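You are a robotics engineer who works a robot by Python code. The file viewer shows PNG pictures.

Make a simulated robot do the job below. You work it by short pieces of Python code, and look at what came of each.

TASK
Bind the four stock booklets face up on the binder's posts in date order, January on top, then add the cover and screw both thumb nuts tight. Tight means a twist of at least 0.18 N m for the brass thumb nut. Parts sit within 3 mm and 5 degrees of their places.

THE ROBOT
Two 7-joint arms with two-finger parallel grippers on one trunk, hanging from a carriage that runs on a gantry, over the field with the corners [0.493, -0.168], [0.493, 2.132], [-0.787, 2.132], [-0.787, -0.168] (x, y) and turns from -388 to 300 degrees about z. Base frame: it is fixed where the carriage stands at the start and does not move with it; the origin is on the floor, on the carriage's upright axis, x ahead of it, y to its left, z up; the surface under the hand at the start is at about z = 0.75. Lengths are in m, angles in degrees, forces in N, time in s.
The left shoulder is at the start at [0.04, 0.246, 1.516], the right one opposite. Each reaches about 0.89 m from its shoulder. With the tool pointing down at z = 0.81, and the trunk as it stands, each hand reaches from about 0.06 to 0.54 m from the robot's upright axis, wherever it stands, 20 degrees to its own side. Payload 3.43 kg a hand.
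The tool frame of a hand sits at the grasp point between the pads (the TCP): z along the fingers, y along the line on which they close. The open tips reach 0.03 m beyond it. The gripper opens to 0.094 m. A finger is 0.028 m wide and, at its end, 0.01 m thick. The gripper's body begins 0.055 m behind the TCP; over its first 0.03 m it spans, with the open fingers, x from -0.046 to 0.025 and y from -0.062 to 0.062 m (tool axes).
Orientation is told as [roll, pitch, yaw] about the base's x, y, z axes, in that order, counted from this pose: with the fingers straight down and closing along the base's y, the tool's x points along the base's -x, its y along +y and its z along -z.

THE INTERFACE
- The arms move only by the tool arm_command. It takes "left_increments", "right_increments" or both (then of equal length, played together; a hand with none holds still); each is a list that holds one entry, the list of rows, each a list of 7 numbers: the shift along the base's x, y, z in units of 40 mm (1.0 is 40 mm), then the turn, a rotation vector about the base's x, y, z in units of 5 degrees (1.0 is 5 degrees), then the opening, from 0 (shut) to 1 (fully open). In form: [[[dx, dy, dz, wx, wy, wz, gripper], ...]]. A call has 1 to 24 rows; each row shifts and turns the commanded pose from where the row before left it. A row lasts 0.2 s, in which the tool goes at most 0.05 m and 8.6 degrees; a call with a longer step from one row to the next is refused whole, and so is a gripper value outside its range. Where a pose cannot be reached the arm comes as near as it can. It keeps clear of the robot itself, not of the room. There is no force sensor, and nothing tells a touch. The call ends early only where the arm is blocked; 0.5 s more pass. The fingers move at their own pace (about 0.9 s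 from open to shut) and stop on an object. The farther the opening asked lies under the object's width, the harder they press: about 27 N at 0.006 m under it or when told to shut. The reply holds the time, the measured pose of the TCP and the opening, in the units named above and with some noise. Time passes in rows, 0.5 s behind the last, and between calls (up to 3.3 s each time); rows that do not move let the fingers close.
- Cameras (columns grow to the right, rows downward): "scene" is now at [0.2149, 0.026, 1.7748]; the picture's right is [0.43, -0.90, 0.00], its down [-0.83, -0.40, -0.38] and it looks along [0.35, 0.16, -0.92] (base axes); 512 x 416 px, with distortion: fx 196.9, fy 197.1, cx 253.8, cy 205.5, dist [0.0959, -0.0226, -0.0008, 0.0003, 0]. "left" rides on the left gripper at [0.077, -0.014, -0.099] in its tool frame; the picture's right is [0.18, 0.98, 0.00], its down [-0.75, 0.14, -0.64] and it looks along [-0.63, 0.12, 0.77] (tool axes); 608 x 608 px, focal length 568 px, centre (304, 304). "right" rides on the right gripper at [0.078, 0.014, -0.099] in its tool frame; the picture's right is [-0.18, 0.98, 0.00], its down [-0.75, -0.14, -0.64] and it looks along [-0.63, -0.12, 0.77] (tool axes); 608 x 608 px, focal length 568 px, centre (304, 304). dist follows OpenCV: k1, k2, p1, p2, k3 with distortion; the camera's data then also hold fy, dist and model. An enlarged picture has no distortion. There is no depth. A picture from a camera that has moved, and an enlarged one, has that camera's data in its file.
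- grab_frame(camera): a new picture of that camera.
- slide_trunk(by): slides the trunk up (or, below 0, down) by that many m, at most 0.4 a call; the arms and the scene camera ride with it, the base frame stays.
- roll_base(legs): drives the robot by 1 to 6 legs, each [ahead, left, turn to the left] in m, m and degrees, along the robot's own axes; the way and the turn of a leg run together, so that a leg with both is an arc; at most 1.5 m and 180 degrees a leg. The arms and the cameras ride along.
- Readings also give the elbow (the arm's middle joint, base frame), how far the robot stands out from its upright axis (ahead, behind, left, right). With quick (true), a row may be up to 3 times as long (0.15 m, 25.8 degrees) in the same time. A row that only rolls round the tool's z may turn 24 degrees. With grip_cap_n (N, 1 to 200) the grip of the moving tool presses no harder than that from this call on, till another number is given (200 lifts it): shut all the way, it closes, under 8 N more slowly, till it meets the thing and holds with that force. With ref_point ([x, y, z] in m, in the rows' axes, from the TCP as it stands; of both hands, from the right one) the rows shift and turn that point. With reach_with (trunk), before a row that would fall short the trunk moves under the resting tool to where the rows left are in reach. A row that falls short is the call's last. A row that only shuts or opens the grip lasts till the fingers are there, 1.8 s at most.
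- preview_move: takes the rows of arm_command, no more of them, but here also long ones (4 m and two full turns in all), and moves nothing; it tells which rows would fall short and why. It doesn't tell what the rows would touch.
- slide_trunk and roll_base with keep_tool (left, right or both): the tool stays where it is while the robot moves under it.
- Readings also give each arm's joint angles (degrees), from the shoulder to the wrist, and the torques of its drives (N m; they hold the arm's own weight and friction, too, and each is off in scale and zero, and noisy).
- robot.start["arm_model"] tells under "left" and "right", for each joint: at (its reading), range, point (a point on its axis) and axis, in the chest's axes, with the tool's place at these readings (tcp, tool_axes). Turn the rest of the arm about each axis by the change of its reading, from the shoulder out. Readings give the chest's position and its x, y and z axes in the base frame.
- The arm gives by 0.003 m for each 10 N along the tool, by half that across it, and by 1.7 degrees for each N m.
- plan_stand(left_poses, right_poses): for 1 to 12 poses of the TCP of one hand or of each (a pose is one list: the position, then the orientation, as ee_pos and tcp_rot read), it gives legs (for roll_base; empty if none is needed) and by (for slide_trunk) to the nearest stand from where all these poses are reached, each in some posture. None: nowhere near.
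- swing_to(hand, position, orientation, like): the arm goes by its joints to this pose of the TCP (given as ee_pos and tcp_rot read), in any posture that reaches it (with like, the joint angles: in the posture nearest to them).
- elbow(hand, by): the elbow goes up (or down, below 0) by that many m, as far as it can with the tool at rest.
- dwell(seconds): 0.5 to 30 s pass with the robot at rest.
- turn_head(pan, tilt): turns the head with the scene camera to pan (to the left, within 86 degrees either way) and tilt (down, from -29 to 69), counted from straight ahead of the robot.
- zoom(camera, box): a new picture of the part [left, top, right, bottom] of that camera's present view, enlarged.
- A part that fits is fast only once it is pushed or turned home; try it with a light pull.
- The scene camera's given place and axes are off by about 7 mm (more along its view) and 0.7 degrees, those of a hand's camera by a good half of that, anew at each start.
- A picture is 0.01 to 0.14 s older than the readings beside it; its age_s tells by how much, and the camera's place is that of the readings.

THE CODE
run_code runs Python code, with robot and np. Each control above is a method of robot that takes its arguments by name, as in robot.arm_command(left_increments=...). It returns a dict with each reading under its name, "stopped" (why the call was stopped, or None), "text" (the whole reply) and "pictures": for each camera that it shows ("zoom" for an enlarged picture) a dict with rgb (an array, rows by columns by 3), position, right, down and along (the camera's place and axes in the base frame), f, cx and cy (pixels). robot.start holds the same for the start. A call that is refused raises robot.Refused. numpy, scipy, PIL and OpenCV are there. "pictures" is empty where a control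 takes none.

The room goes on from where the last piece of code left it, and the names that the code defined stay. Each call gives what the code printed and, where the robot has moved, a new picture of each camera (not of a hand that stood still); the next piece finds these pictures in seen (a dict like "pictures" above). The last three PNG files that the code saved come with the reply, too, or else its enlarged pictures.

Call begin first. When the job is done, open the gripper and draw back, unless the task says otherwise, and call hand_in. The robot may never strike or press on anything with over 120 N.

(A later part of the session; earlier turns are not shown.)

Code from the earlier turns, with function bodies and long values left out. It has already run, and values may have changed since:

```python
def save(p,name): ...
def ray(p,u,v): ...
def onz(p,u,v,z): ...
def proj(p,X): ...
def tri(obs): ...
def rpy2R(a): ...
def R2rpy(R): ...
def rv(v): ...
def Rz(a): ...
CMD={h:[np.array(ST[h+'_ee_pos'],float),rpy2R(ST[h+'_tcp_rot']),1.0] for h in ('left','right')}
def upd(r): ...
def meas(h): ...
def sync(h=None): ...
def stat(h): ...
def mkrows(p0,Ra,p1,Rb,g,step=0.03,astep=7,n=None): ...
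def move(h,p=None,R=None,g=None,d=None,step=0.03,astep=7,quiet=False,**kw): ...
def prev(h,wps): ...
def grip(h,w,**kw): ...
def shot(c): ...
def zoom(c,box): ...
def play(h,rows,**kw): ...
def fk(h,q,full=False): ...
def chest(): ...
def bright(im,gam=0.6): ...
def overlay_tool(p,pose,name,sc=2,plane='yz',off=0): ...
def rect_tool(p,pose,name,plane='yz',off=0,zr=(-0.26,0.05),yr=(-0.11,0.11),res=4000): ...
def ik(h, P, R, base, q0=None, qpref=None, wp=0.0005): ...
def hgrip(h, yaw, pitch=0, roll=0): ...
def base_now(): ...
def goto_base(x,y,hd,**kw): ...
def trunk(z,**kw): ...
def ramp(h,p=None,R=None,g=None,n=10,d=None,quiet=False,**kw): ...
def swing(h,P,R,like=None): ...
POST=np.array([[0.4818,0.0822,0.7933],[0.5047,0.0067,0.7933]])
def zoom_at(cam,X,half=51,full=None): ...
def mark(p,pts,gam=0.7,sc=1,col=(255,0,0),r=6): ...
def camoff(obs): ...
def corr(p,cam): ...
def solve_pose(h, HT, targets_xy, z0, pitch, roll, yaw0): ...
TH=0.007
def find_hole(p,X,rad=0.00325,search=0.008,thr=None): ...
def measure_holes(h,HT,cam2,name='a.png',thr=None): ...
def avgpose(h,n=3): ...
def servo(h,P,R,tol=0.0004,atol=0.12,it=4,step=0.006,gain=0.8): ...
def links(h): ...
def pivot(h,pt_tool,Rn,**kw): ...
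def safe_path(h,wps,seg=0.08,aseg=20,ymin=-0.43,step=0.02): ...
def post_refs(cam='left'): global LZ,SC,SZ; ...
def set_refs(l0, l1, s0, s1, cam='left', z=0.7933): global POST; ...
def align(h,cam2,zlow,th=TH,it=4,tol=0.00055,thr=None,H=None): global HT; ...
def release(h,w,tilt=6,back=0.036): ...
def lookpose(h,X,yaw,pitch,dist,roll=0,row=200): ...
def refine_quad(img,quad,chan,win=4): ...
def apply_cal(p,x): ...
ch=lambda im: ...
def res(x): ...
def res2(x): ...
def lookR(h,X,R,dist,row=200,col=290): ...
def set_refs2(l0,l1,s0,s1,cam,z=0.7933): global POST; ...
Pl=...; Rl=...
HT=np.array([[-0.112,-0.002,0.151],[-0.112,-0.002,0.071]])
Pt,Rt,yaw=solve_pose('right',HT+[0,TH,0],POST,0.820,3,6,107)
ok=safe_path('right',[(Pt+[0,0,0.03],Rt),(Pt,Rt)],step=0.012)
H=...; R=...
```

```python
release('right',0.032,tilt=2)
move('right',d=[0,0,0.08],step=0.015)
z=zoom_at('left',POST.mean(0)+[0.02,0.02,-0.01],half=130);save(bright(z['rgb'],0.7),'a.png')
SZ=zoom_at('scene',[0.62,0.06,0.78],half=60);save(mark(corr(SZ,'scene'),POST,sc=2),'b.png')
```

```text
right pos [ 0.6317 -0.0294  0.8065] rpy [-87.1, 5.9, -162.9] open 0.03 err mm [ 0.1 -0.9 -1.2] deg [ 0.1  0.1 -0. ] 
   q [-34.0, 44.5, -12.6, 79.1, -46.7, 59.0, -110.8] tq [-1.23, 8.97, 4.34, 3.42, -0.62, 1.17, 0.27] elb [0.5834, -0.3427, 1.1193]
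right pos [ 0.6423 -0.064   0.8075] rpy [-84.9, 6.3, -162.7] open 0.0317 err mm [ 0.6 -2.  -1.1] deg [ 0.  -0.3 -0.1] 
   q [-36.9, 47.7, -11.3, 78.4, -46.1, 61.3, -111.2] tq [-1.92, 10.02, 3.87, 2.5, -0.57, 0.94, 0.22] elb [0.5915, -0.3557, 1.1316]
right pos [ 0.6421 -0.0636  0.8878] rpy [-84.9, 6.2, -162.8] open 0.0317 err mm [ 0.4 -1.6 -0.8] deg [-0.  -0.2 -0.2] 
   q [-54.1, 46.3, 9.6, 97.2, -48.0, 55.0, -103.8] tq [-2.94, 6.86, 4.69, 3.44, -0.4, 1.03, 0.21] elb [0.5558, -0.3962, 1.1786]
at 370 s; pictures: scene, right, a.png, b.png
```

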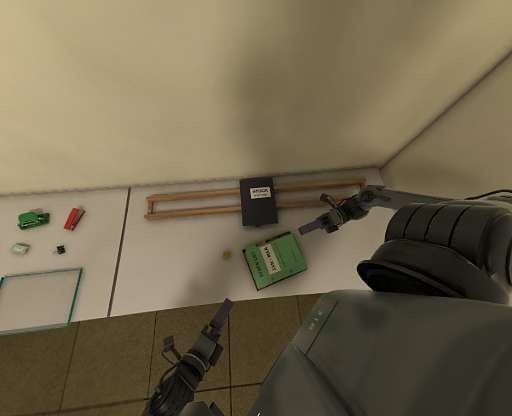

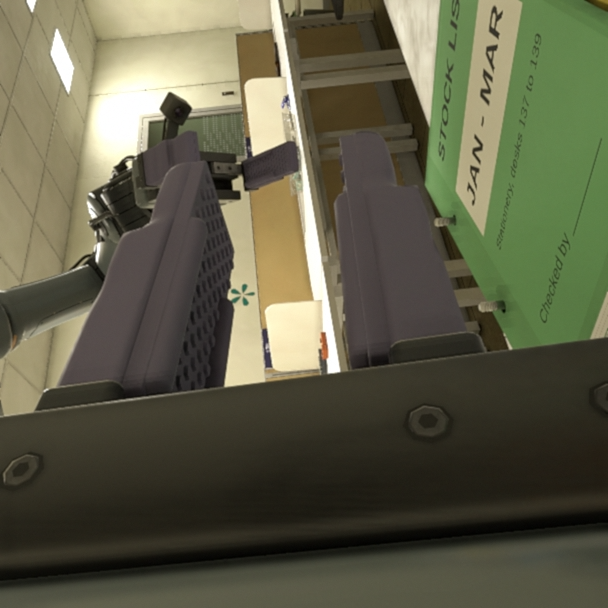

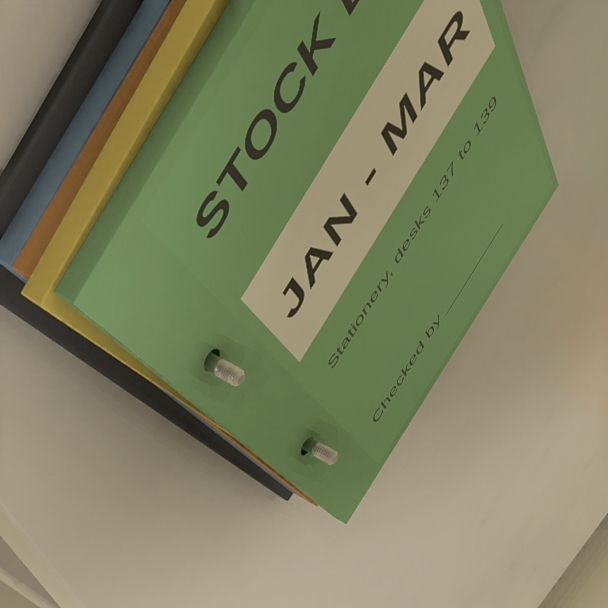

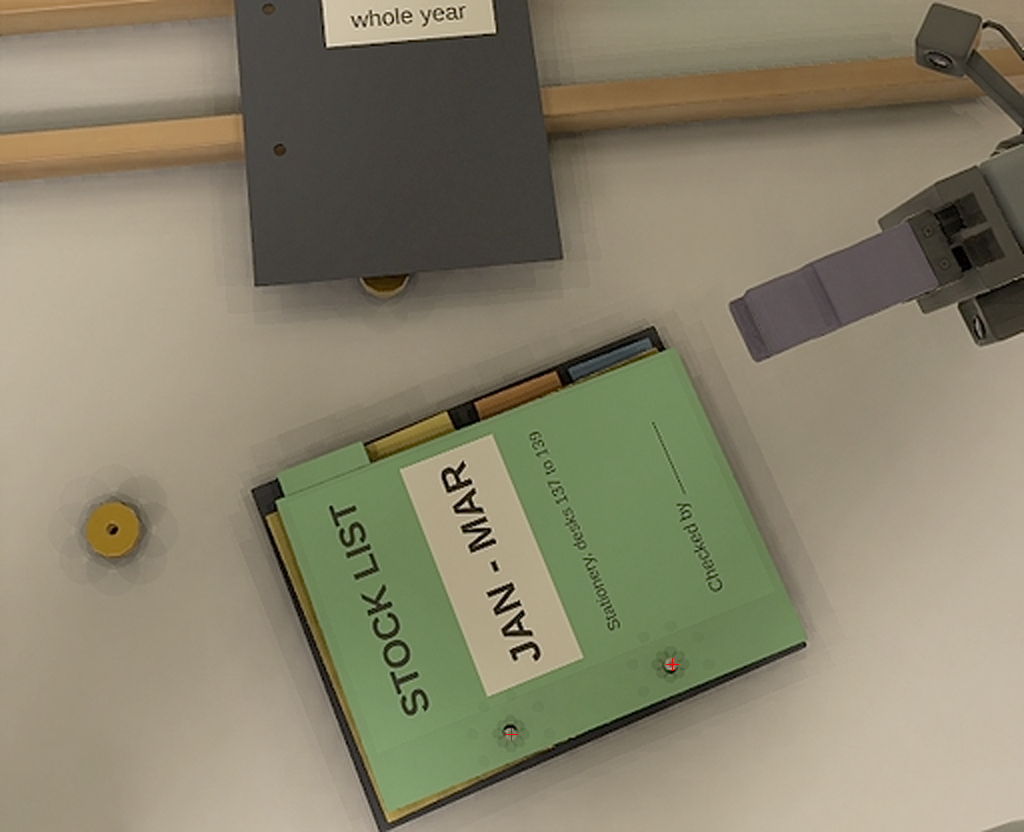

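```python
s=corr(SZ,'scene')
print('cover corners',[onz(s,u/2,v/2,0.783) for u,v in [(255,285),(562,259)]],'stack corners',[onz(s,u/2,v/2,0.781) for u,v in [(677,349),(277,501)]],'nut1',onz(s,112/2,530/2,0.764))
bx,by,_,bh=base_now();B=np.array([bx,by,0])
ok=safe_path('right',[(B+Rz(bh)@[0.31,-0.26,0.92],hgrip('right',bh+55,5))],ymin=-0.43)
goto_base(0.19,0.24,bh);goto_base(*base_now()[:2],3)
r=upd(robot.turn_head(pan=-10,tilt=69))
wps=[([0.63,0.048,0.90],hgrip('right',0,30))]
prev('right',wps+[([0.71,0.048,0.81],hgrip('right',0,30))])
CMD['right'][2]=0.07/0.094
ok=safe_path('right',wps,ymin=-0.43);stat('left')
```

```text
cover corners [array([0.7   , 0.1802, 0.783 ]), array([0.6991, 0.0275, 0.783 ])] stack corners [array([ 0.6493, -0.0224,  0.781 ]), array([0.5946, 0.1775, 0.781 ])] nut1 [0.5908 0.2578 0.764 ]
right pos [0.7007 0.0792 0.9184] rpy [-85.0, 0.0, -170.5] open 0.0317 err mm [ 0.5 -0.7 -1.6] deg [-0.  0. -0.] 
   q [-37.4, 35.1, 10.0, 105.6, -45.2, 34.1, -80.6] tq [-0.47, 7.19, 5.54, 6.18, 0.34, 0.79, 0.31] elb [0.5386, -0.3376, 1.0992]
['robot x, y, heading: [0.1936, 0.2388, 44.6]', 'stands out: [0.337, 0.172, 0.621, 0.527]']
['robot x, y, heading: [0.1907, 0.2424, 2.2]', 'stands out: [0.337, 0.172, 0.621, 0.526]']
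every row is in reach
right pos [0.6277 0.0465 0.8991] rpy [-60.0, 0.1, 90.2] open 0.0707 err mm [-2.3 -1.5 -0.9] deg [-0.1 -0.   0.2] 
   q [-28.9, -7.7, -3.9, 118.5, 6.6, -29.2, -99.9] tq [1.14, -2.12, -1.25, 8.94, -0.47, 0.88, 0.27] elb [0.1037, 0.0411, 1.028]
left pos [0.3983 0.3391 0.9247] rpy [52.1, 0.0, -167.4] open 0.0937 err mm [-0.1 -0.4  0. ] deg [-0.2 -0.   0.1] 
   q [0.4, 66.3, -57.5, 134.4, -21.4, -13.9, -62.4] tq [3.46, 10.62, 4.4, 8.28, 1.1, 0.55, -0.06] elb [0.229, 0.7881, 1.1743]
at 384 s; pictures: scene, right, left
```

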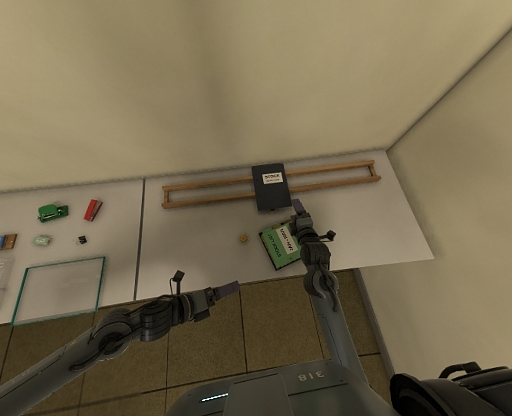

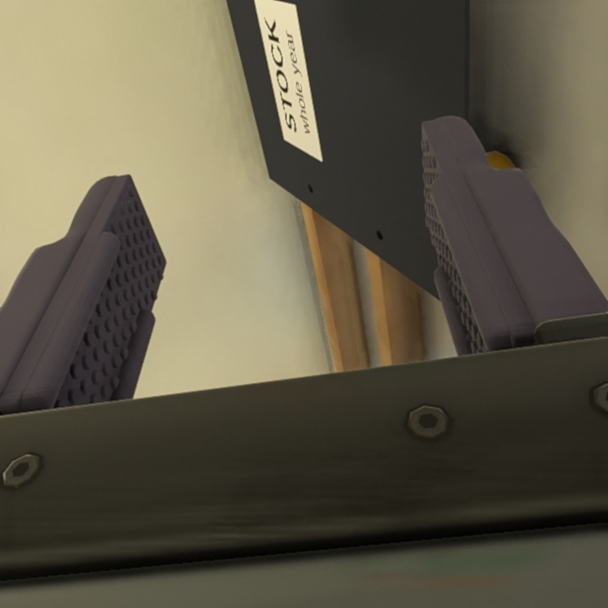

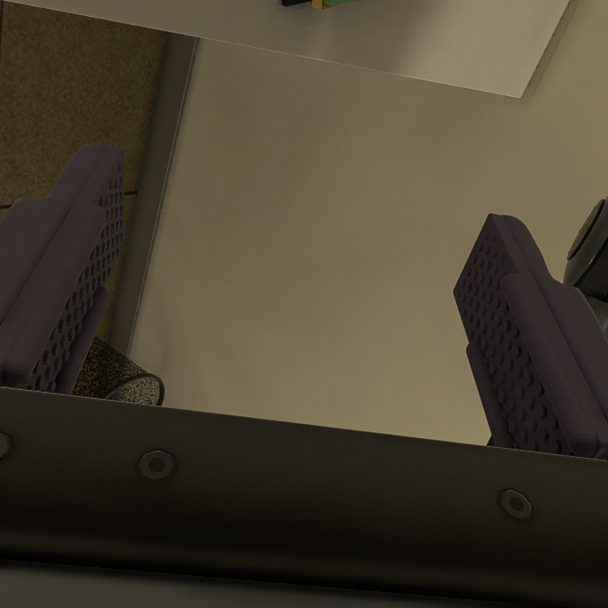

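```python
Rl=hgrip('left',-50,27);Pl=lookR('left',[0.68,0.05,0.785],Rl,0.42,col=310,row=200);print(Pl)
r=prev('left',[(Pl,Rl)])
ok=safe_path('left',[(Pl,Rl)],seg=0.15)
Rc=hgrip('right',0,30);w=0.07
Cedge=np.array([0.6990,0.0485,0.780])
Pin=Cedge-Rc@np.array([0,w/2-0.0025,0.004]);print(Pin)
ok=safe_path('right',[(Pin-Rc[:,2]*0.055+[0,0,0.01],Rc)],step=0.012)
P,R=servo('right',Pin-Rc[:,2]*0.036,Rc,it=3)
z=zoom_at('left',[0.68,0.05,0.785],half=85);save(bright(z['rgb'],0.6),'a.png')
```

```text
[0.6148 0.3226 0.88  ]
every row is in reach
left pos [0.6139 0.3222 0.8797] rpy [63.1, 0.0, -140.3] open 0.0937 err mm [-0.9 -0.4 -0.3] deg [-0.1 -0.1 -0.3] 
   q [7.7, 42.9, -51.4, 106.5, -9.9, -10.6, -57.5] tq [6.39, 6.81, 6.16, 8.94, 1.51, 0.48, -0.11] elb [0.2696, 0.7006, 1.0771]
[0.7118 0.0485 0.8101]
right pos [0.6644 0.0466 0.8484] rpy [-60.0, 0.0, 90.2] open 0.0707 err mm [ 0.2 -1.9  0.8] deg [0.  0.  0.2] 
   q [-21.6, -7.3, -1.9, 105.4, 5.0, -23.4, -98.0] tq [3.74, -1.07, -0.97, 8.24, -0.51, 0.81, 0.27] elb [0.1442, 0.0368, 1.0128]
servo 2 err mm [ 0.59 -1.55 -0.05] deg [0.  0.  0.3] cmd-meas [0.6 2.4 1.3]
at 394 s; pictures: scene, right, left, a.png
```

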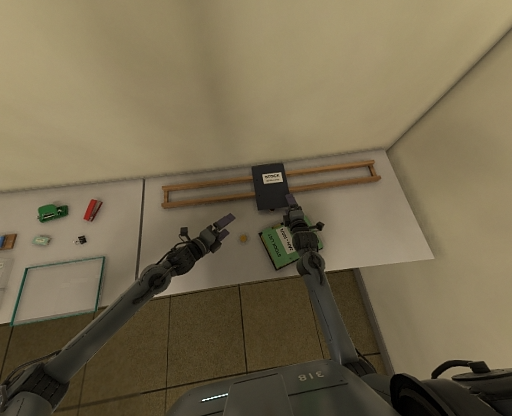

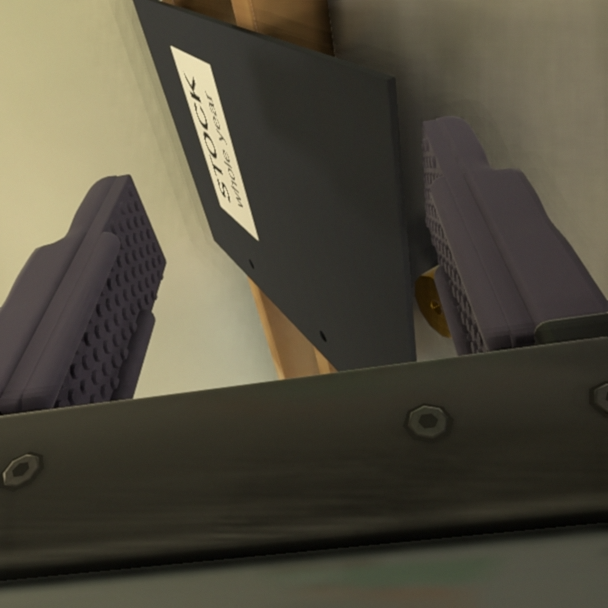

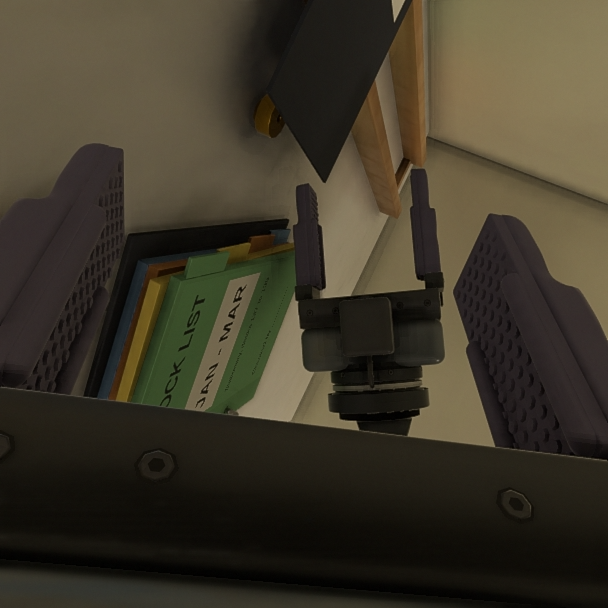

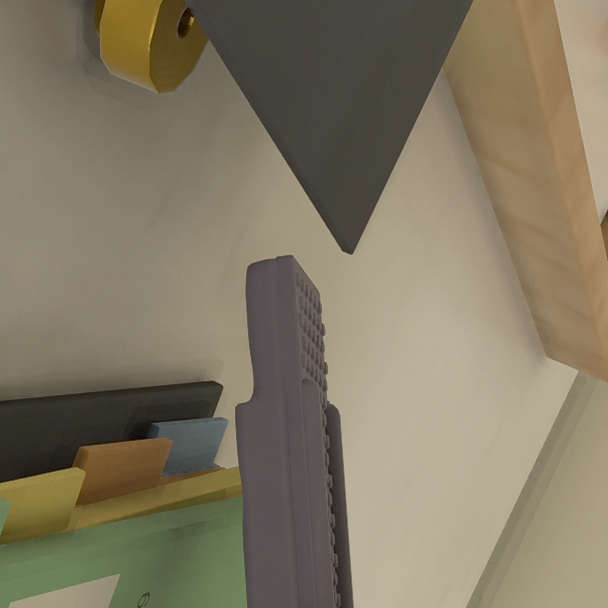

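```python
P,R=meas('right')
move('right',d=Rc[:,2]*0.036,step=0.005)
P,R=meas('right');print('edge in tool',R.T@(Cedge-P))
z=zoom_at('left',[0.68,0.05,0.785],half=85);save(bright(z['rgb'],0.6),'a.png')
```

```text
right pos [0.713  0.0487 0.8112] rpy [-60.1, 0.1, 90.1] open 0.0707 err mm [ 0.  -0.7 -0.2] deg [-0.1 -0.1 -0.2] 
   q [-12.3, -6.3, -1.1, 92.0, 4.9, -19.3, -96.4] tq [5.69, -1.13, -0.58, 8.48, -0.34, 0.77, 0.3] elb [0.1957, 0.0291, 1.0002]
edge in tool [0.0001 0.034  0.0034]
at 396 s; pictures: scene, right, a.png
```

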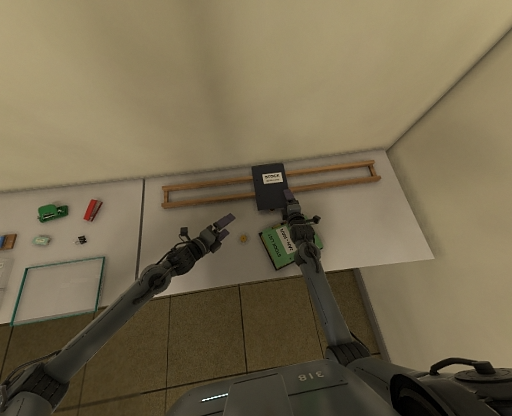

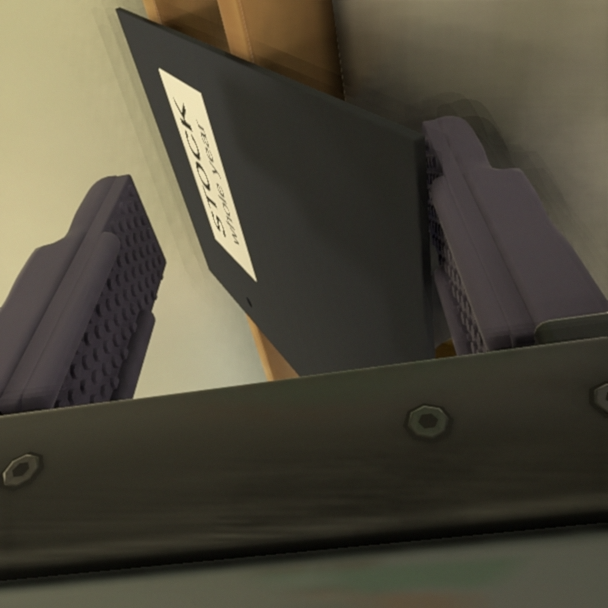

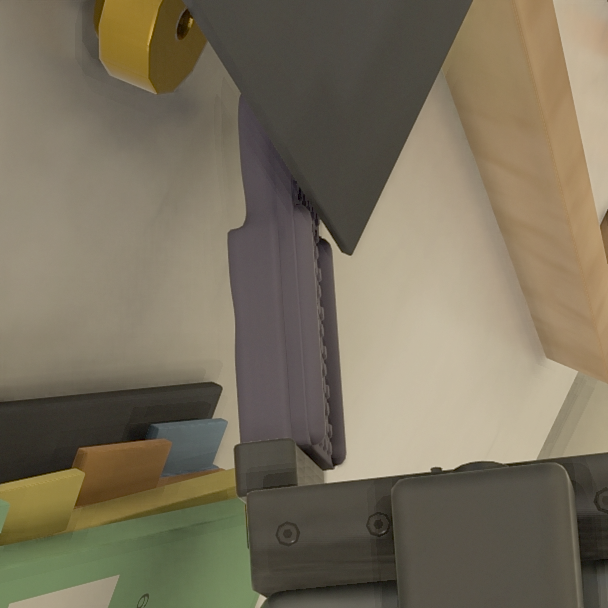

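```python
off=CMD['right'][0]-meas('right')[0]
R2=hgrip('right',0,13);E2=np.array([0.7030,0.0487,0.822])
Pa=E2-R2@np.array([0,w/2,0.0045])
ramp('right',p=Pa+off,R=R2,n=16)
z=zoom_at('left',[0.72,0.05,0.81],half=120);save(bright(z['rgb'],0.6),'a.png')
w2=0.012
ramp('right',p=E2-R2@np.array([0,w2/2,0.0045])+off,g=w2/0.094,n=16)
z=zoom_at('left',[0.72,0.05,0.81],half=120);save(bright(z['rgb'],0.6),'b.png')
```

```text
right pos [0.7073 0.0476 0.8585] rpy [-76.7, 0.0, 89.8] open 0.0708 err mm [ 0.8 -1.8  1.2] deg [ 0.   0.3 -0.2] 
   q [-16.2, -6.0, -1.6, 94.5, 3.6, -1.3, -95.6] tq [4.81, -1.52, -1.1, 8.4, -0.5, 1.09, 0.22] elb [0.1753, 0.0306, 1.0048]
right pos [0.6998 0.0474 0.8277] rpy [-76.7, 0.0, 89.8] open 0.0114 err mm [-0.2 -2.  -1.4] deg [ 0.   0.3 -0.2] 
   q [-15.8, -5.6, -1.6, 89.2, 3.7, 3.4, -94.9] tq [5.38, -0.97, -0.71, 8.66, -0.42, 1.07, 0.27] elb [0.1781, 0.0257, 1.0063]
at 403 s; pictures: scene, right, a.png, b.png
```

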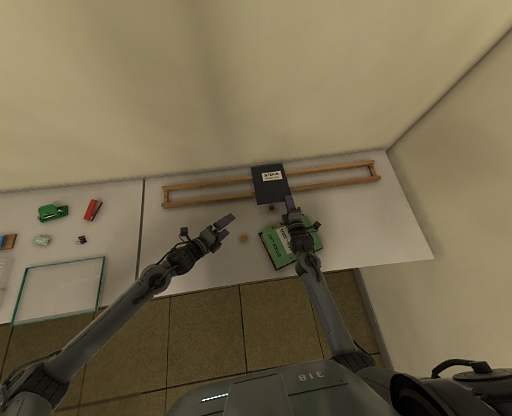

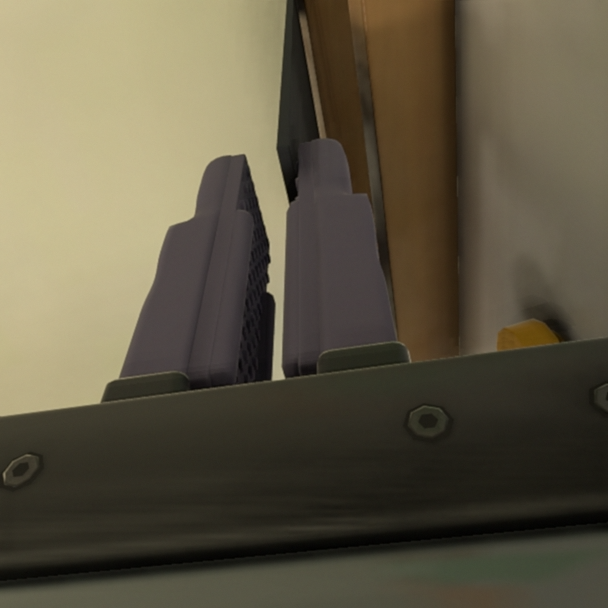

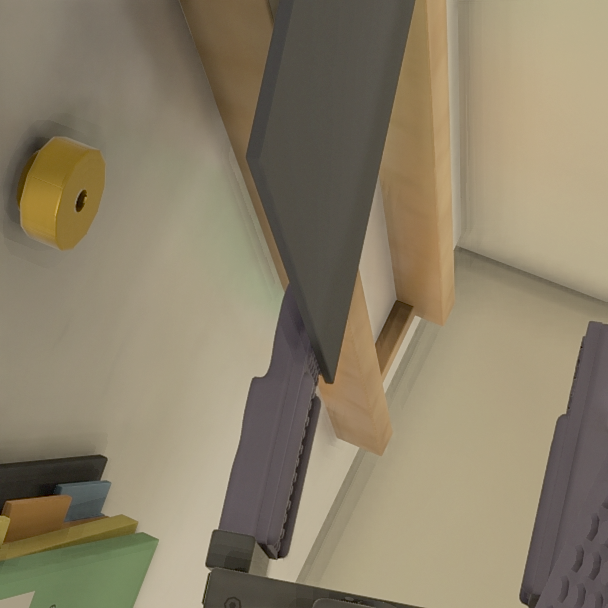

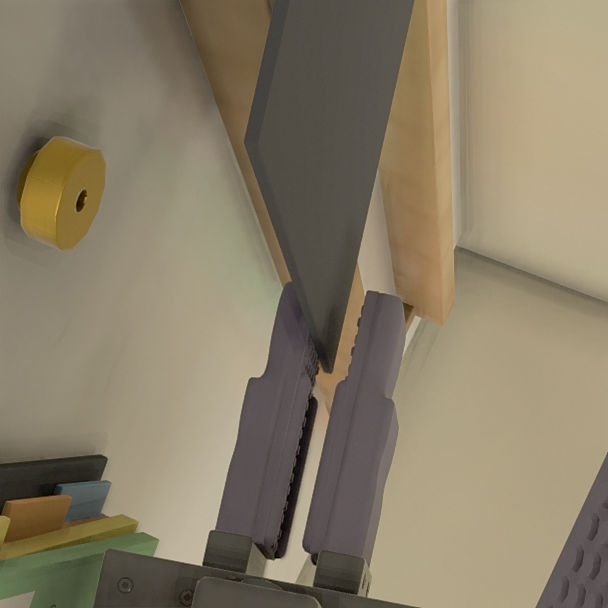

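```python
ramp('right',g=0.0,n=6)
move('right',d=[-0.004,0,0.035],step=0.007)
z=zoom_at('left',[0.72,0.05,0.84],half=140);save(bright(z['rgb'],0.6),'a.png')
```

```text
right pos [0.6997 0.0472 0.8277] rpy [-76.8, 0.2, 89.7] open 0.0026 err mm [-0.3 -2.2 -1.4] deg [-0.2  0.2 -0.3] 
   q [-15.7, -5.5, -1.6, 89.1, 3.8, 3.7, -95.0] tq [5.43, -1.68, -0.83, 9.2, -0.43, 1.32, 0.32] elb [0.1781, 0.0257, 1.0063]
right pos [0.6958 0.0491 0.8633] rpy [-76.8, 0.2, 89.7] open 0.0026 err mm [-0.2 -0.3 -0.8] deg [-0.2  0.2 -0.3] 
   q [-18.4, -6.4, -1.8, 97.0, 3.6, -1.6, -96.3] tq [4.74, -2.03, -0.9, 9.26, -0.41, 1.33, 0.3] elb [0.1626, 0.0344, 1.0056]
at 407 s; pictures: scene, right, a.png
```

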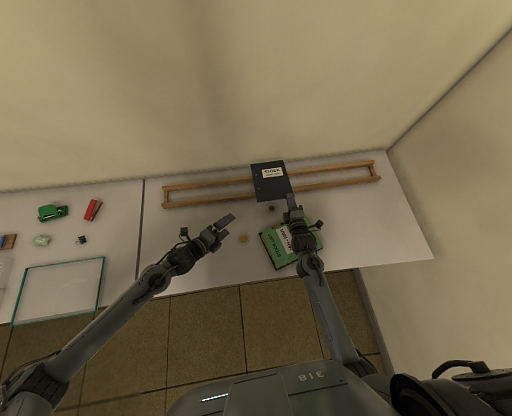

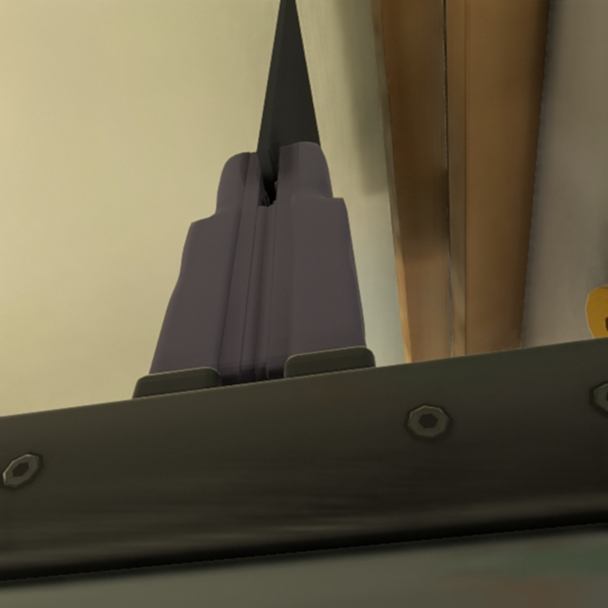

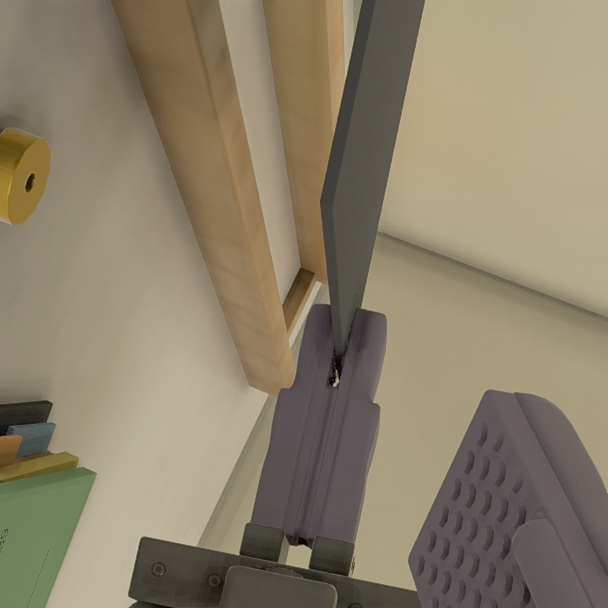

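```python
bx,by,_,bh=base_now();B=np.array([bx,by,0])
ok=safe_path('left',[(B+Rz(bh)@[0.21,0.12,0.93],hgrip('left',bh-79.5,38))],seg=0.15)
wps=[([0.65,0.04,0.92],hgrip('right',2,3)),(B+Rz(bh)@[0.31,-0.26,0.92],hgrip('right',bh+60,0))]
prev('right',wps)
ok=ok and safe_path('right',wps,ymin=-0.43)
if ok:
    goto_base(*base_now()[:2],45);goto_base(0.30,0.05,45);stat('right');stat('left')
    r=upd(robot.turn_head(pan=-50,tilt=69))
    Rl=hgrip('left',-35,38);Pl=lookR('left',POST.mean(0),Rl,0.39,col=310)
    ok=safe_path('left',[(Pl,Rl)],aseg=15)
    post_refs('left')
```

```text
left pos [0.3955 0.3712 0.9295] rpy [52.2, -0.2, -167.3] open 0.0937 err mm [-0.4  0.8 -0.5] deg [-0.2  0.2  0. ] 
   q [-2.7, 72.7, -54.8, 135.3, -19.1, -8.2, -62.2] tq [3.35, 11.47, 4.71, 7.67, 1.12, 0.58, -0.03] elb [0.2244, 0.8043, 1.2116]
every row is in reach
right pos [ 0.5094 -0.0063  0.919 ] rpy [-89.7, 0.2, 152.1] open 0.0026 err mm [-1.1 -0.8 -1. ] deg [-0.4 -0.  -0.1] 
   q [-33.5, 42.9, 1.2, 100.8, -39.5, 44.3, -79.8] tq [1.88, 7.9, 5.65, 5.53, 0.21, 1.36, 0.31] elb [0.1403, -0.2396, 1.1132]
['robot x, y, heading: [0.1915, 0.2401, 43.9]', 'stands out: [0.343, 0.144, 0.637, 0.551]']
['robot x, y, heading: [0.2989, 0.0518, 44.8]', 'stands out: [0.343, 0.144, 0.637, 0.551]']
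right pos [0.7013 0.0867 0.9187] rpy [-90.0, 0.3, -165.3] open 0.0026 err mm [0. 0. 0.] deg [0. 0. 0.] 
   q [-33.4, 42.8, 1.1, 100.7, -39.5, 44.4, -79.9] tq [0.9, 8.98, 6.21, 6.02, 0.23, 1.32, 0.32] elb [0.5847, -0.3335, 1.1144]
left pos [0.3599 0.2856 0.9296] rpy [52.3, -0.2, -124.5] open 0.0937 err mm [0. 0. 0.] deg [0. 0. 0.] 
   q [-2.7, 72.6, -54.8, 135.2, -19.1, -8.2, -62.3] tq [3.24, 11.55, 4.41, 8.03, 1.07, 0.46, -0.07] elb [-0.0613, 0.4855, 1.2116]
left pos [0.3864 0.2523 0.9205] rpy [52.1, 0.3, -125.0] open 0.0937 err mm [-2.1 -0.3 -0.3] deg [ 0.2 -0.3 -0. ] 
   q [-1.3, 63.6, -56.8, 133.9, -21.8, -15.8, -64.2] tq [3.06, 10.14, 4.43, 8.88, 1.17, 0.61, -0.06] elb [-0.0462, 0.4729, 1.1665]
at 425 s; pictures: scene, right, left, a.png
```

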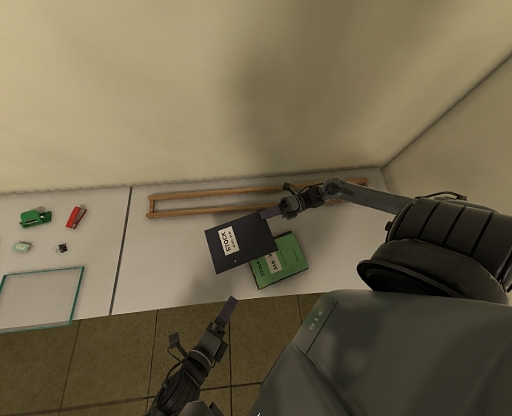

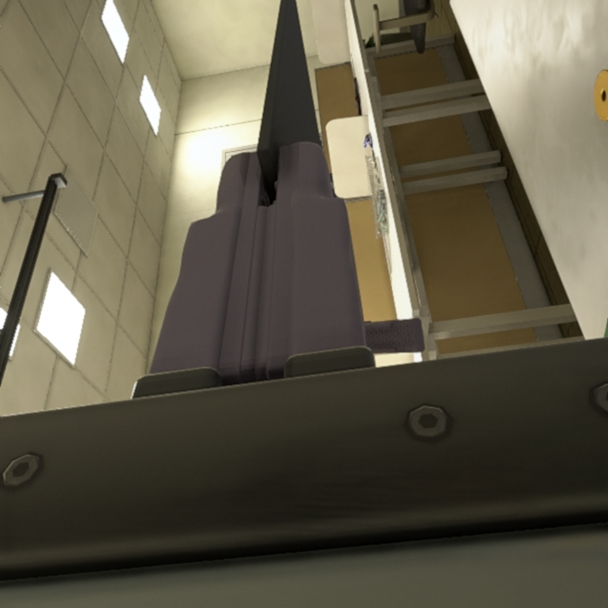

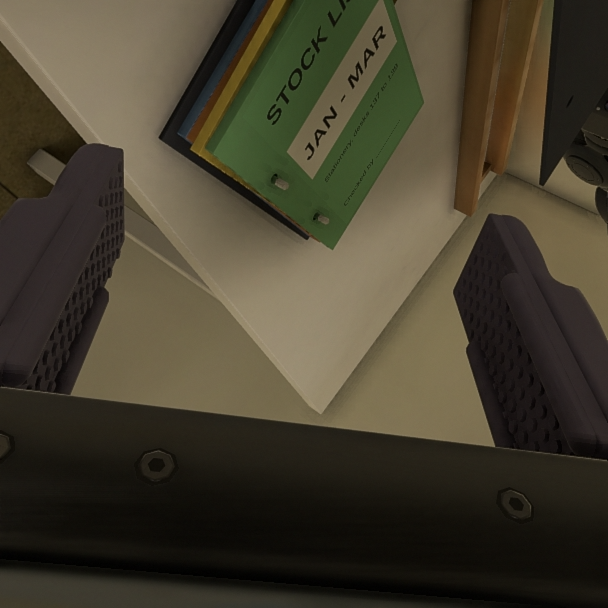

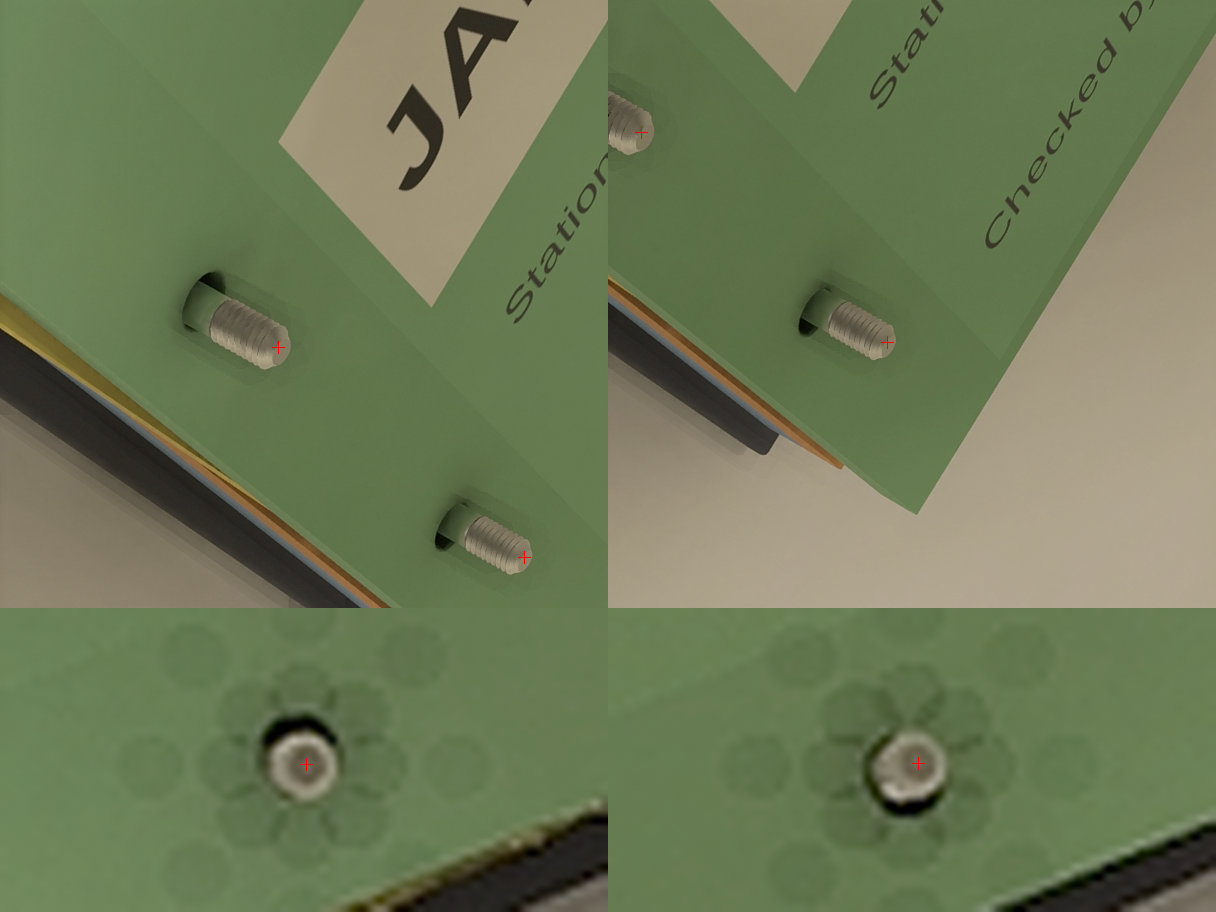

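```python
set_refs2((282,353),(888,344),(305,765),(915,764),'left')
HT=np.array([[-0.1145,0.0,0.1595],[-0.1145,-0.0005,0.0795]]);TC=0.003
Pt,Rt,yaw=solve_pose('right',HT+[0,TC,0],POST,0.818,1,10,107);print(Pt,yaw)
ok=safe_path('right',[(Pt+[0,0,0.03],Rt),(Pt,Rt)],step=0.012)
P,R=avgpose('right')
H,zs,sz=measure_holes('right',HT,'left',thr=9)
```

```text
[[0.4821 0.0817 0.7933]
 [0.5046 0.0061 0.7933]] 0.07885075471339863 [[ 1.2263 -0.4817  0.0628]
 [ 1.251  -0.6273  0.1714]] [[ 5.2768  2.2228 -0.0983]
 [ 5.2014  1.885   0.2615]]
[ 0.6351 -0.038   0.8417] 106.64127458471266
right pos [ 0.6331 -0.0368  0.8401] rpy [-89.0, 9.9, -163.5] open 0.0026 err mm [-2.   1.2 -1.6] deg [-0.   0.1 -0.3] 
   q [-41.8, 49.5, -11.0, 87.3, -34.4, 62.4, -105.0] tq [-2.45, 8.73, 4.4, 3.9, -0.27, 1.26, 0.35] elb [0.5899, -0.3632, 1.1492]
hole 0 [0.4758 0.0877 0.8169] res [array([-0.4,  0.4]), array([-0.,  0.])] dia mm 6.7 8.0 vs pred mm [-4.3  3.8 -0.8]
hole 1 [0.4986 0.0121 0.8189] res [array([-0.5,  0.6]), array([-0.1, -0. ])] dia mm 6.8 7.7 vs pred mm [-4.   5.  -0.8]
at 431 s; pictures: scene, right, a.png
```

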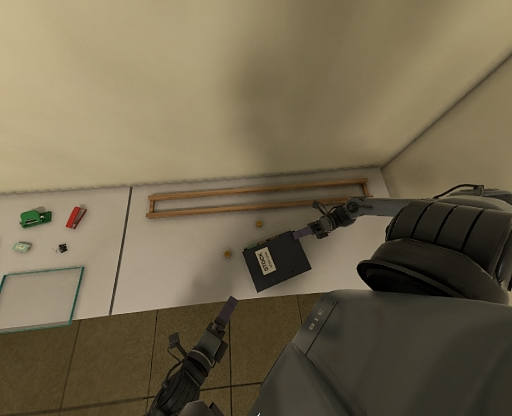

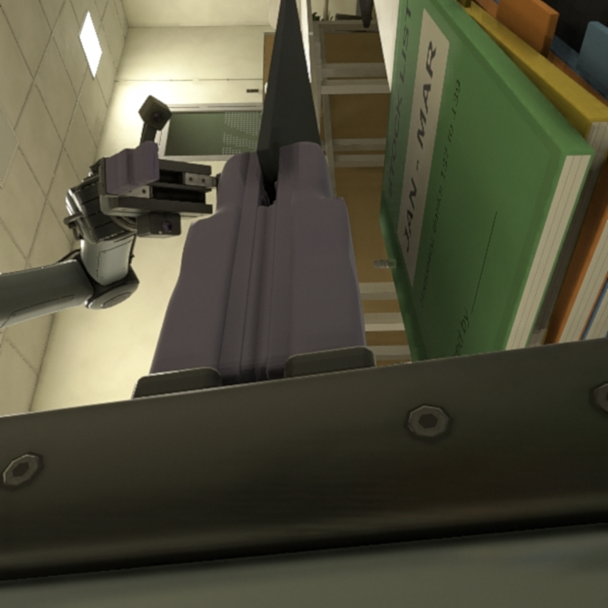

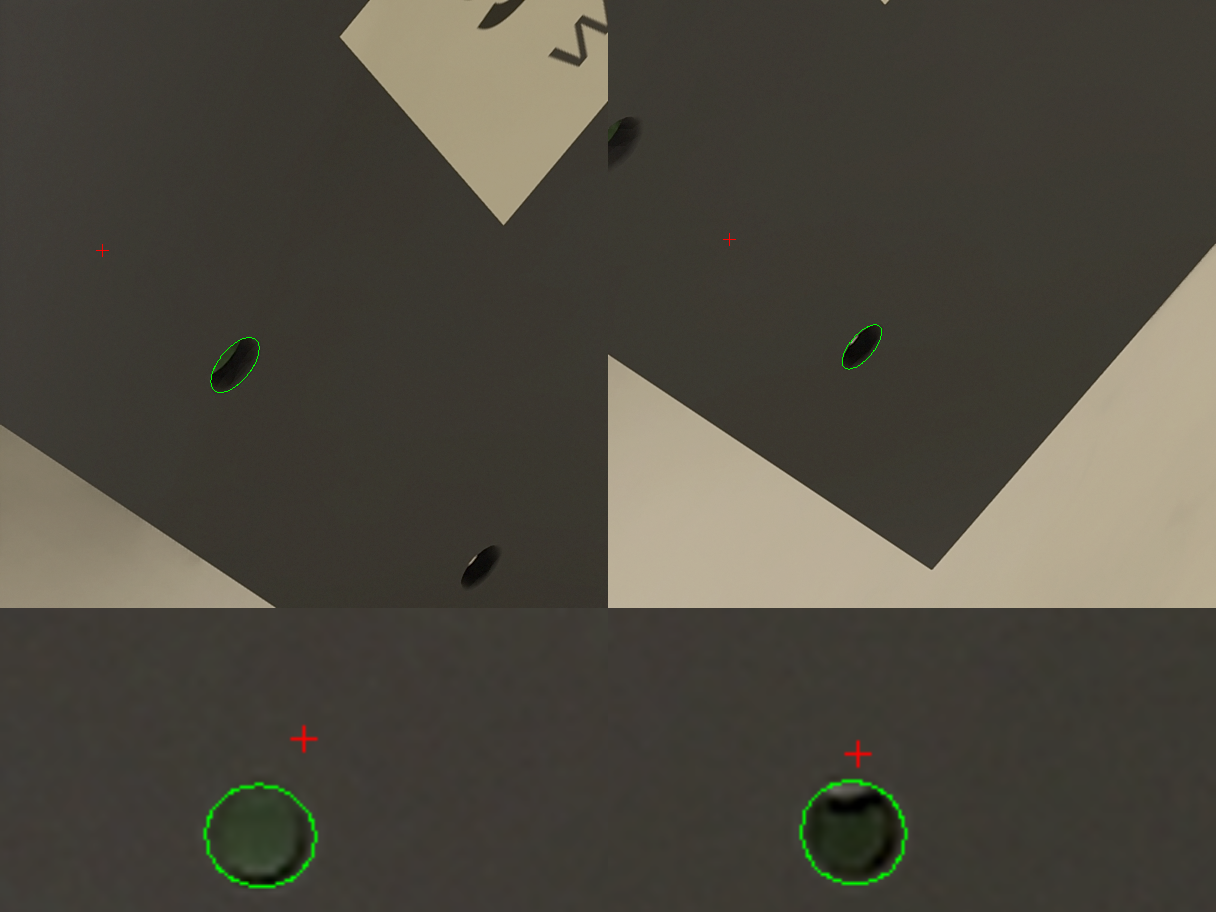

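```python
print(align('right','left',0.7968,th=TC,H=H,thr=9));stat('right');print(HT)
```

```text
bottom err mm [[-5.77, 6.06, 20.69], [-5.53, 6.07, 22.69]]
hole 0 [0.4825 0.0808 0.8007] res [array([-1.,  1.]), array([-0.1, -0.1])] dia mm 6.8 8.1 vs pred mm [ 0.5 -0.5 -1. ]
hole 1 [0.5053 0.0052 0.8027] res [array([-0.7,  0.4]), array([-0.,  0.])] dia mm 6.8 7.9 vs pred mm [ 0.6 -0.5 -1. ]
 bottom err mm [[0.86, -0.79, 4.49], [1.23, -0.86, 6.49]]
hole 0 [0.4825 0.0809 0.7994] res [array([-0.5,  0.2]), array([-0.,  0.])] dia mm 6.8 7.8 vs pred mm [-0.5 -0.2  0.3]
hole 1 [0.5053 0.0053 0.8014] res [array([-0.2, -0.1]), array([0. , 0.1])] dia mm 6.7 7.9 vs pred mm [-0.5 -0.2  0.4]
 bottom err mm [[0.88, -0.72, 3.14], [1.19, -0.76, 5.15]]
hole 0 [0.4809 0.081  0.8004] res [array([-0.7,  1. ]), array([-0.1, -0.1])] dia mm 6.8 7.7 vs pred mm [ 1.3  0.3 -0.3]
hole 1 [0.5038 0.0054 0.8024] res [array([-0.1, -0.1]), array([0. , 0.1])] dia mm 6.7 7.8 vs pred mm [ 1.4  0.3 -0.3]
 bottom err mm [[-0.68, -0.66, 4.13], [-0.26, -0.67, 6.13]]
hole 0 [0.4819 0.0821 0.7982] res [array([-0.7,  0.4]), array([-0.,  0.])] dia mm 6.9 8.3 vs pred mm [-0.5  0.6  1.4]
hole 1 [0.504  0.0065 0.8006] res [array([-0.5, -0. ]), array([0. , 0.1])] dia mm 6.8 7.7 vs pred mm [-0.7  0.7  1.4]
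 bottom err mm [[0.32, 0.47, 1.96], [-0.06, 0.42, 4.38]]
False
right pos [ 0.6373 -0.0439  0.8222] rpy [-88.7, 10.0, -163.9] open 0.0026 err mm [-0.8 -0.5 -1.1] deg [-0.3 -0.1 -0.1] 
   q [-38.3, 49.5, -14.9, 82.3, -34.2, 64.7, -106.4] tq [-2.37, 9.51, 4.22, 3.23, -0.4, 1.34, 0.26] elb [0.5969, -0.3549, 1.1426]
[[-0.1167  0.0001  0.1642]
 [-0.116  -0.0005  0.0854]]
at 439 s; pictures: scene, right, a.png
```

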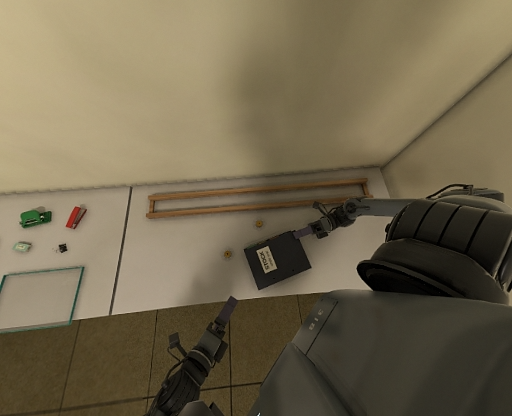

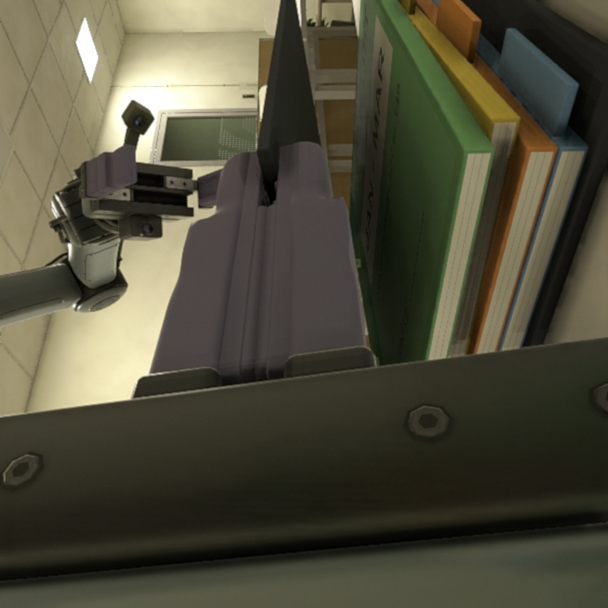

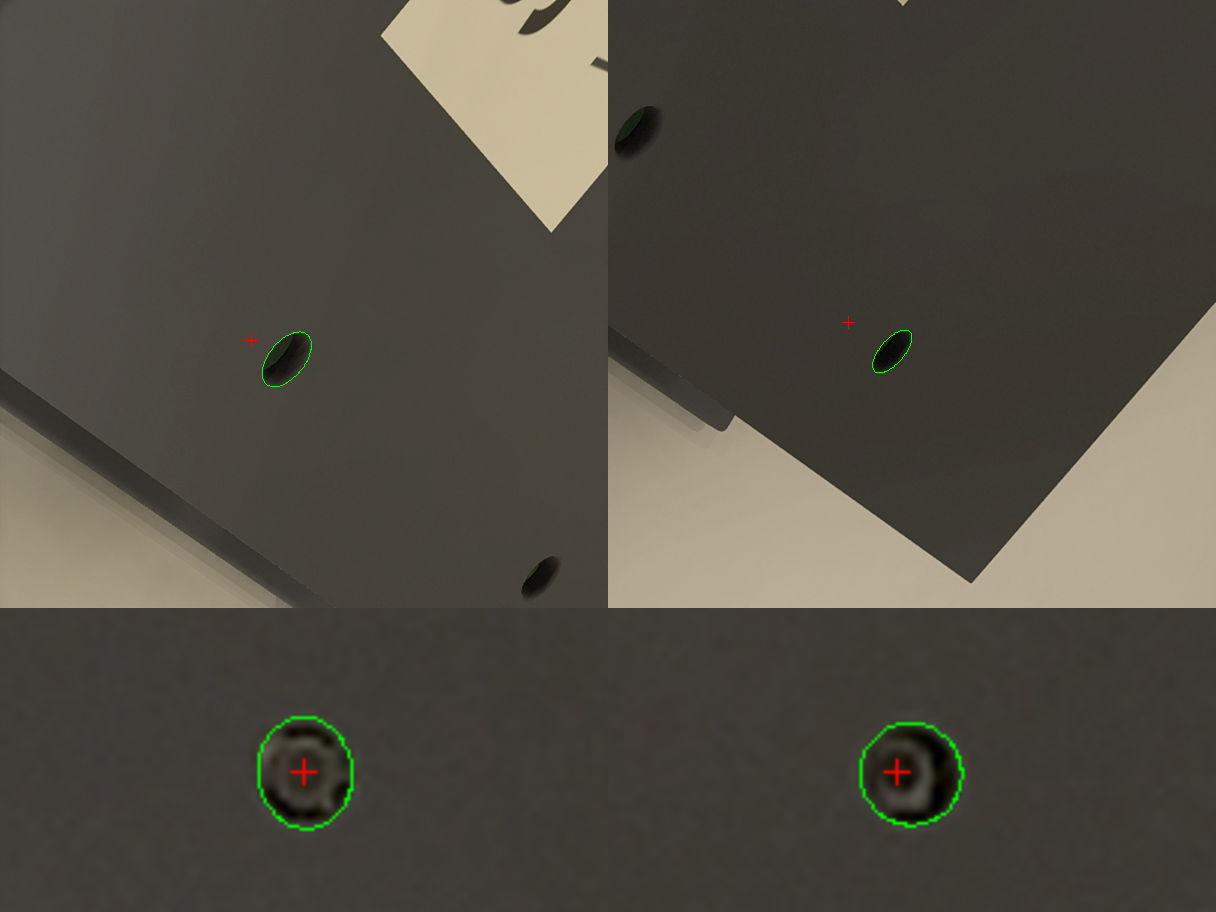

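```python
move('right',d=[0,0,-0.006],step=0.0015)
P,R=avgpose('right',1);H,zs,sz=measure_holes('right',HT,'left',thr=9)
move('right',d=[0,0,-0.0038],step=0.0015)
P,R=avgpose('right',1);H,zs,sz=measure_holes('right',HT,'left',thr=9)
```

```text
right pos [ 0.6375 -0.0429  0.8168] rpy [-88.8, 10.0, -163.8] open 0.0026 err mm [-0.6  0.5 -0.5] deg [-0.2 -0.1 -0. ] 
   q [-36.7, 49.4, -16.5, 80.8, -34.2, 65.3, -106.8] tq [-1.38, 9.88, 3.7, 2.57, -0.51, 1.41, 0.24] elb [0.5976, -0.3514, 1.1359]
hole 0 [0.482  0.0823 0.7933] res [array([-0.7,  1.1]), array([-0.1, -0.2])] dia mm 7.0 8.0 vs pred mm [ 0.1 -0.6  0.6]
hole 1 [0.5043 0.0066 0.7955] res [array([-0.3,  0.2]), array([-0. , -0.1])] dia mm 6.8 8.4 vs pred mm [ 0.2 -0.7  0.4]
right pos [ 0.637  -0.0427  0.8129] rpy [-88.7, 10.0, -163.8] open 0.0026 err mm [-1.1  0.7 -0.6] deg [-0.3 -0.1 -0. ] 
   q [-35.7, 49.2, -17.7, 79.6, -34.1, 65.7, -107.2] tq [-1.59, 10.45, 4.22, 3.22, -0.5, 1.26, 0.25] elb [0.5989, -0.3464, 1.1361]
hole 0 [0.4821 0.0825 0.7907] res [array([-0.4,  0.4]), array([-0.1, -0.1])] dia mm 9.1 8.4 vs pred mm [ 0.6 -0.6  1.6]
hole 1 [0.5042 0.0069 0.7916] res [array([-0.3,  0.2]), array([-0.1, -0.1])] dia mm 7.1 8.1 vs pred mm [ 0.4 -0.6  0. ]
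at 441 s; pictures: scene, right, a.png
```

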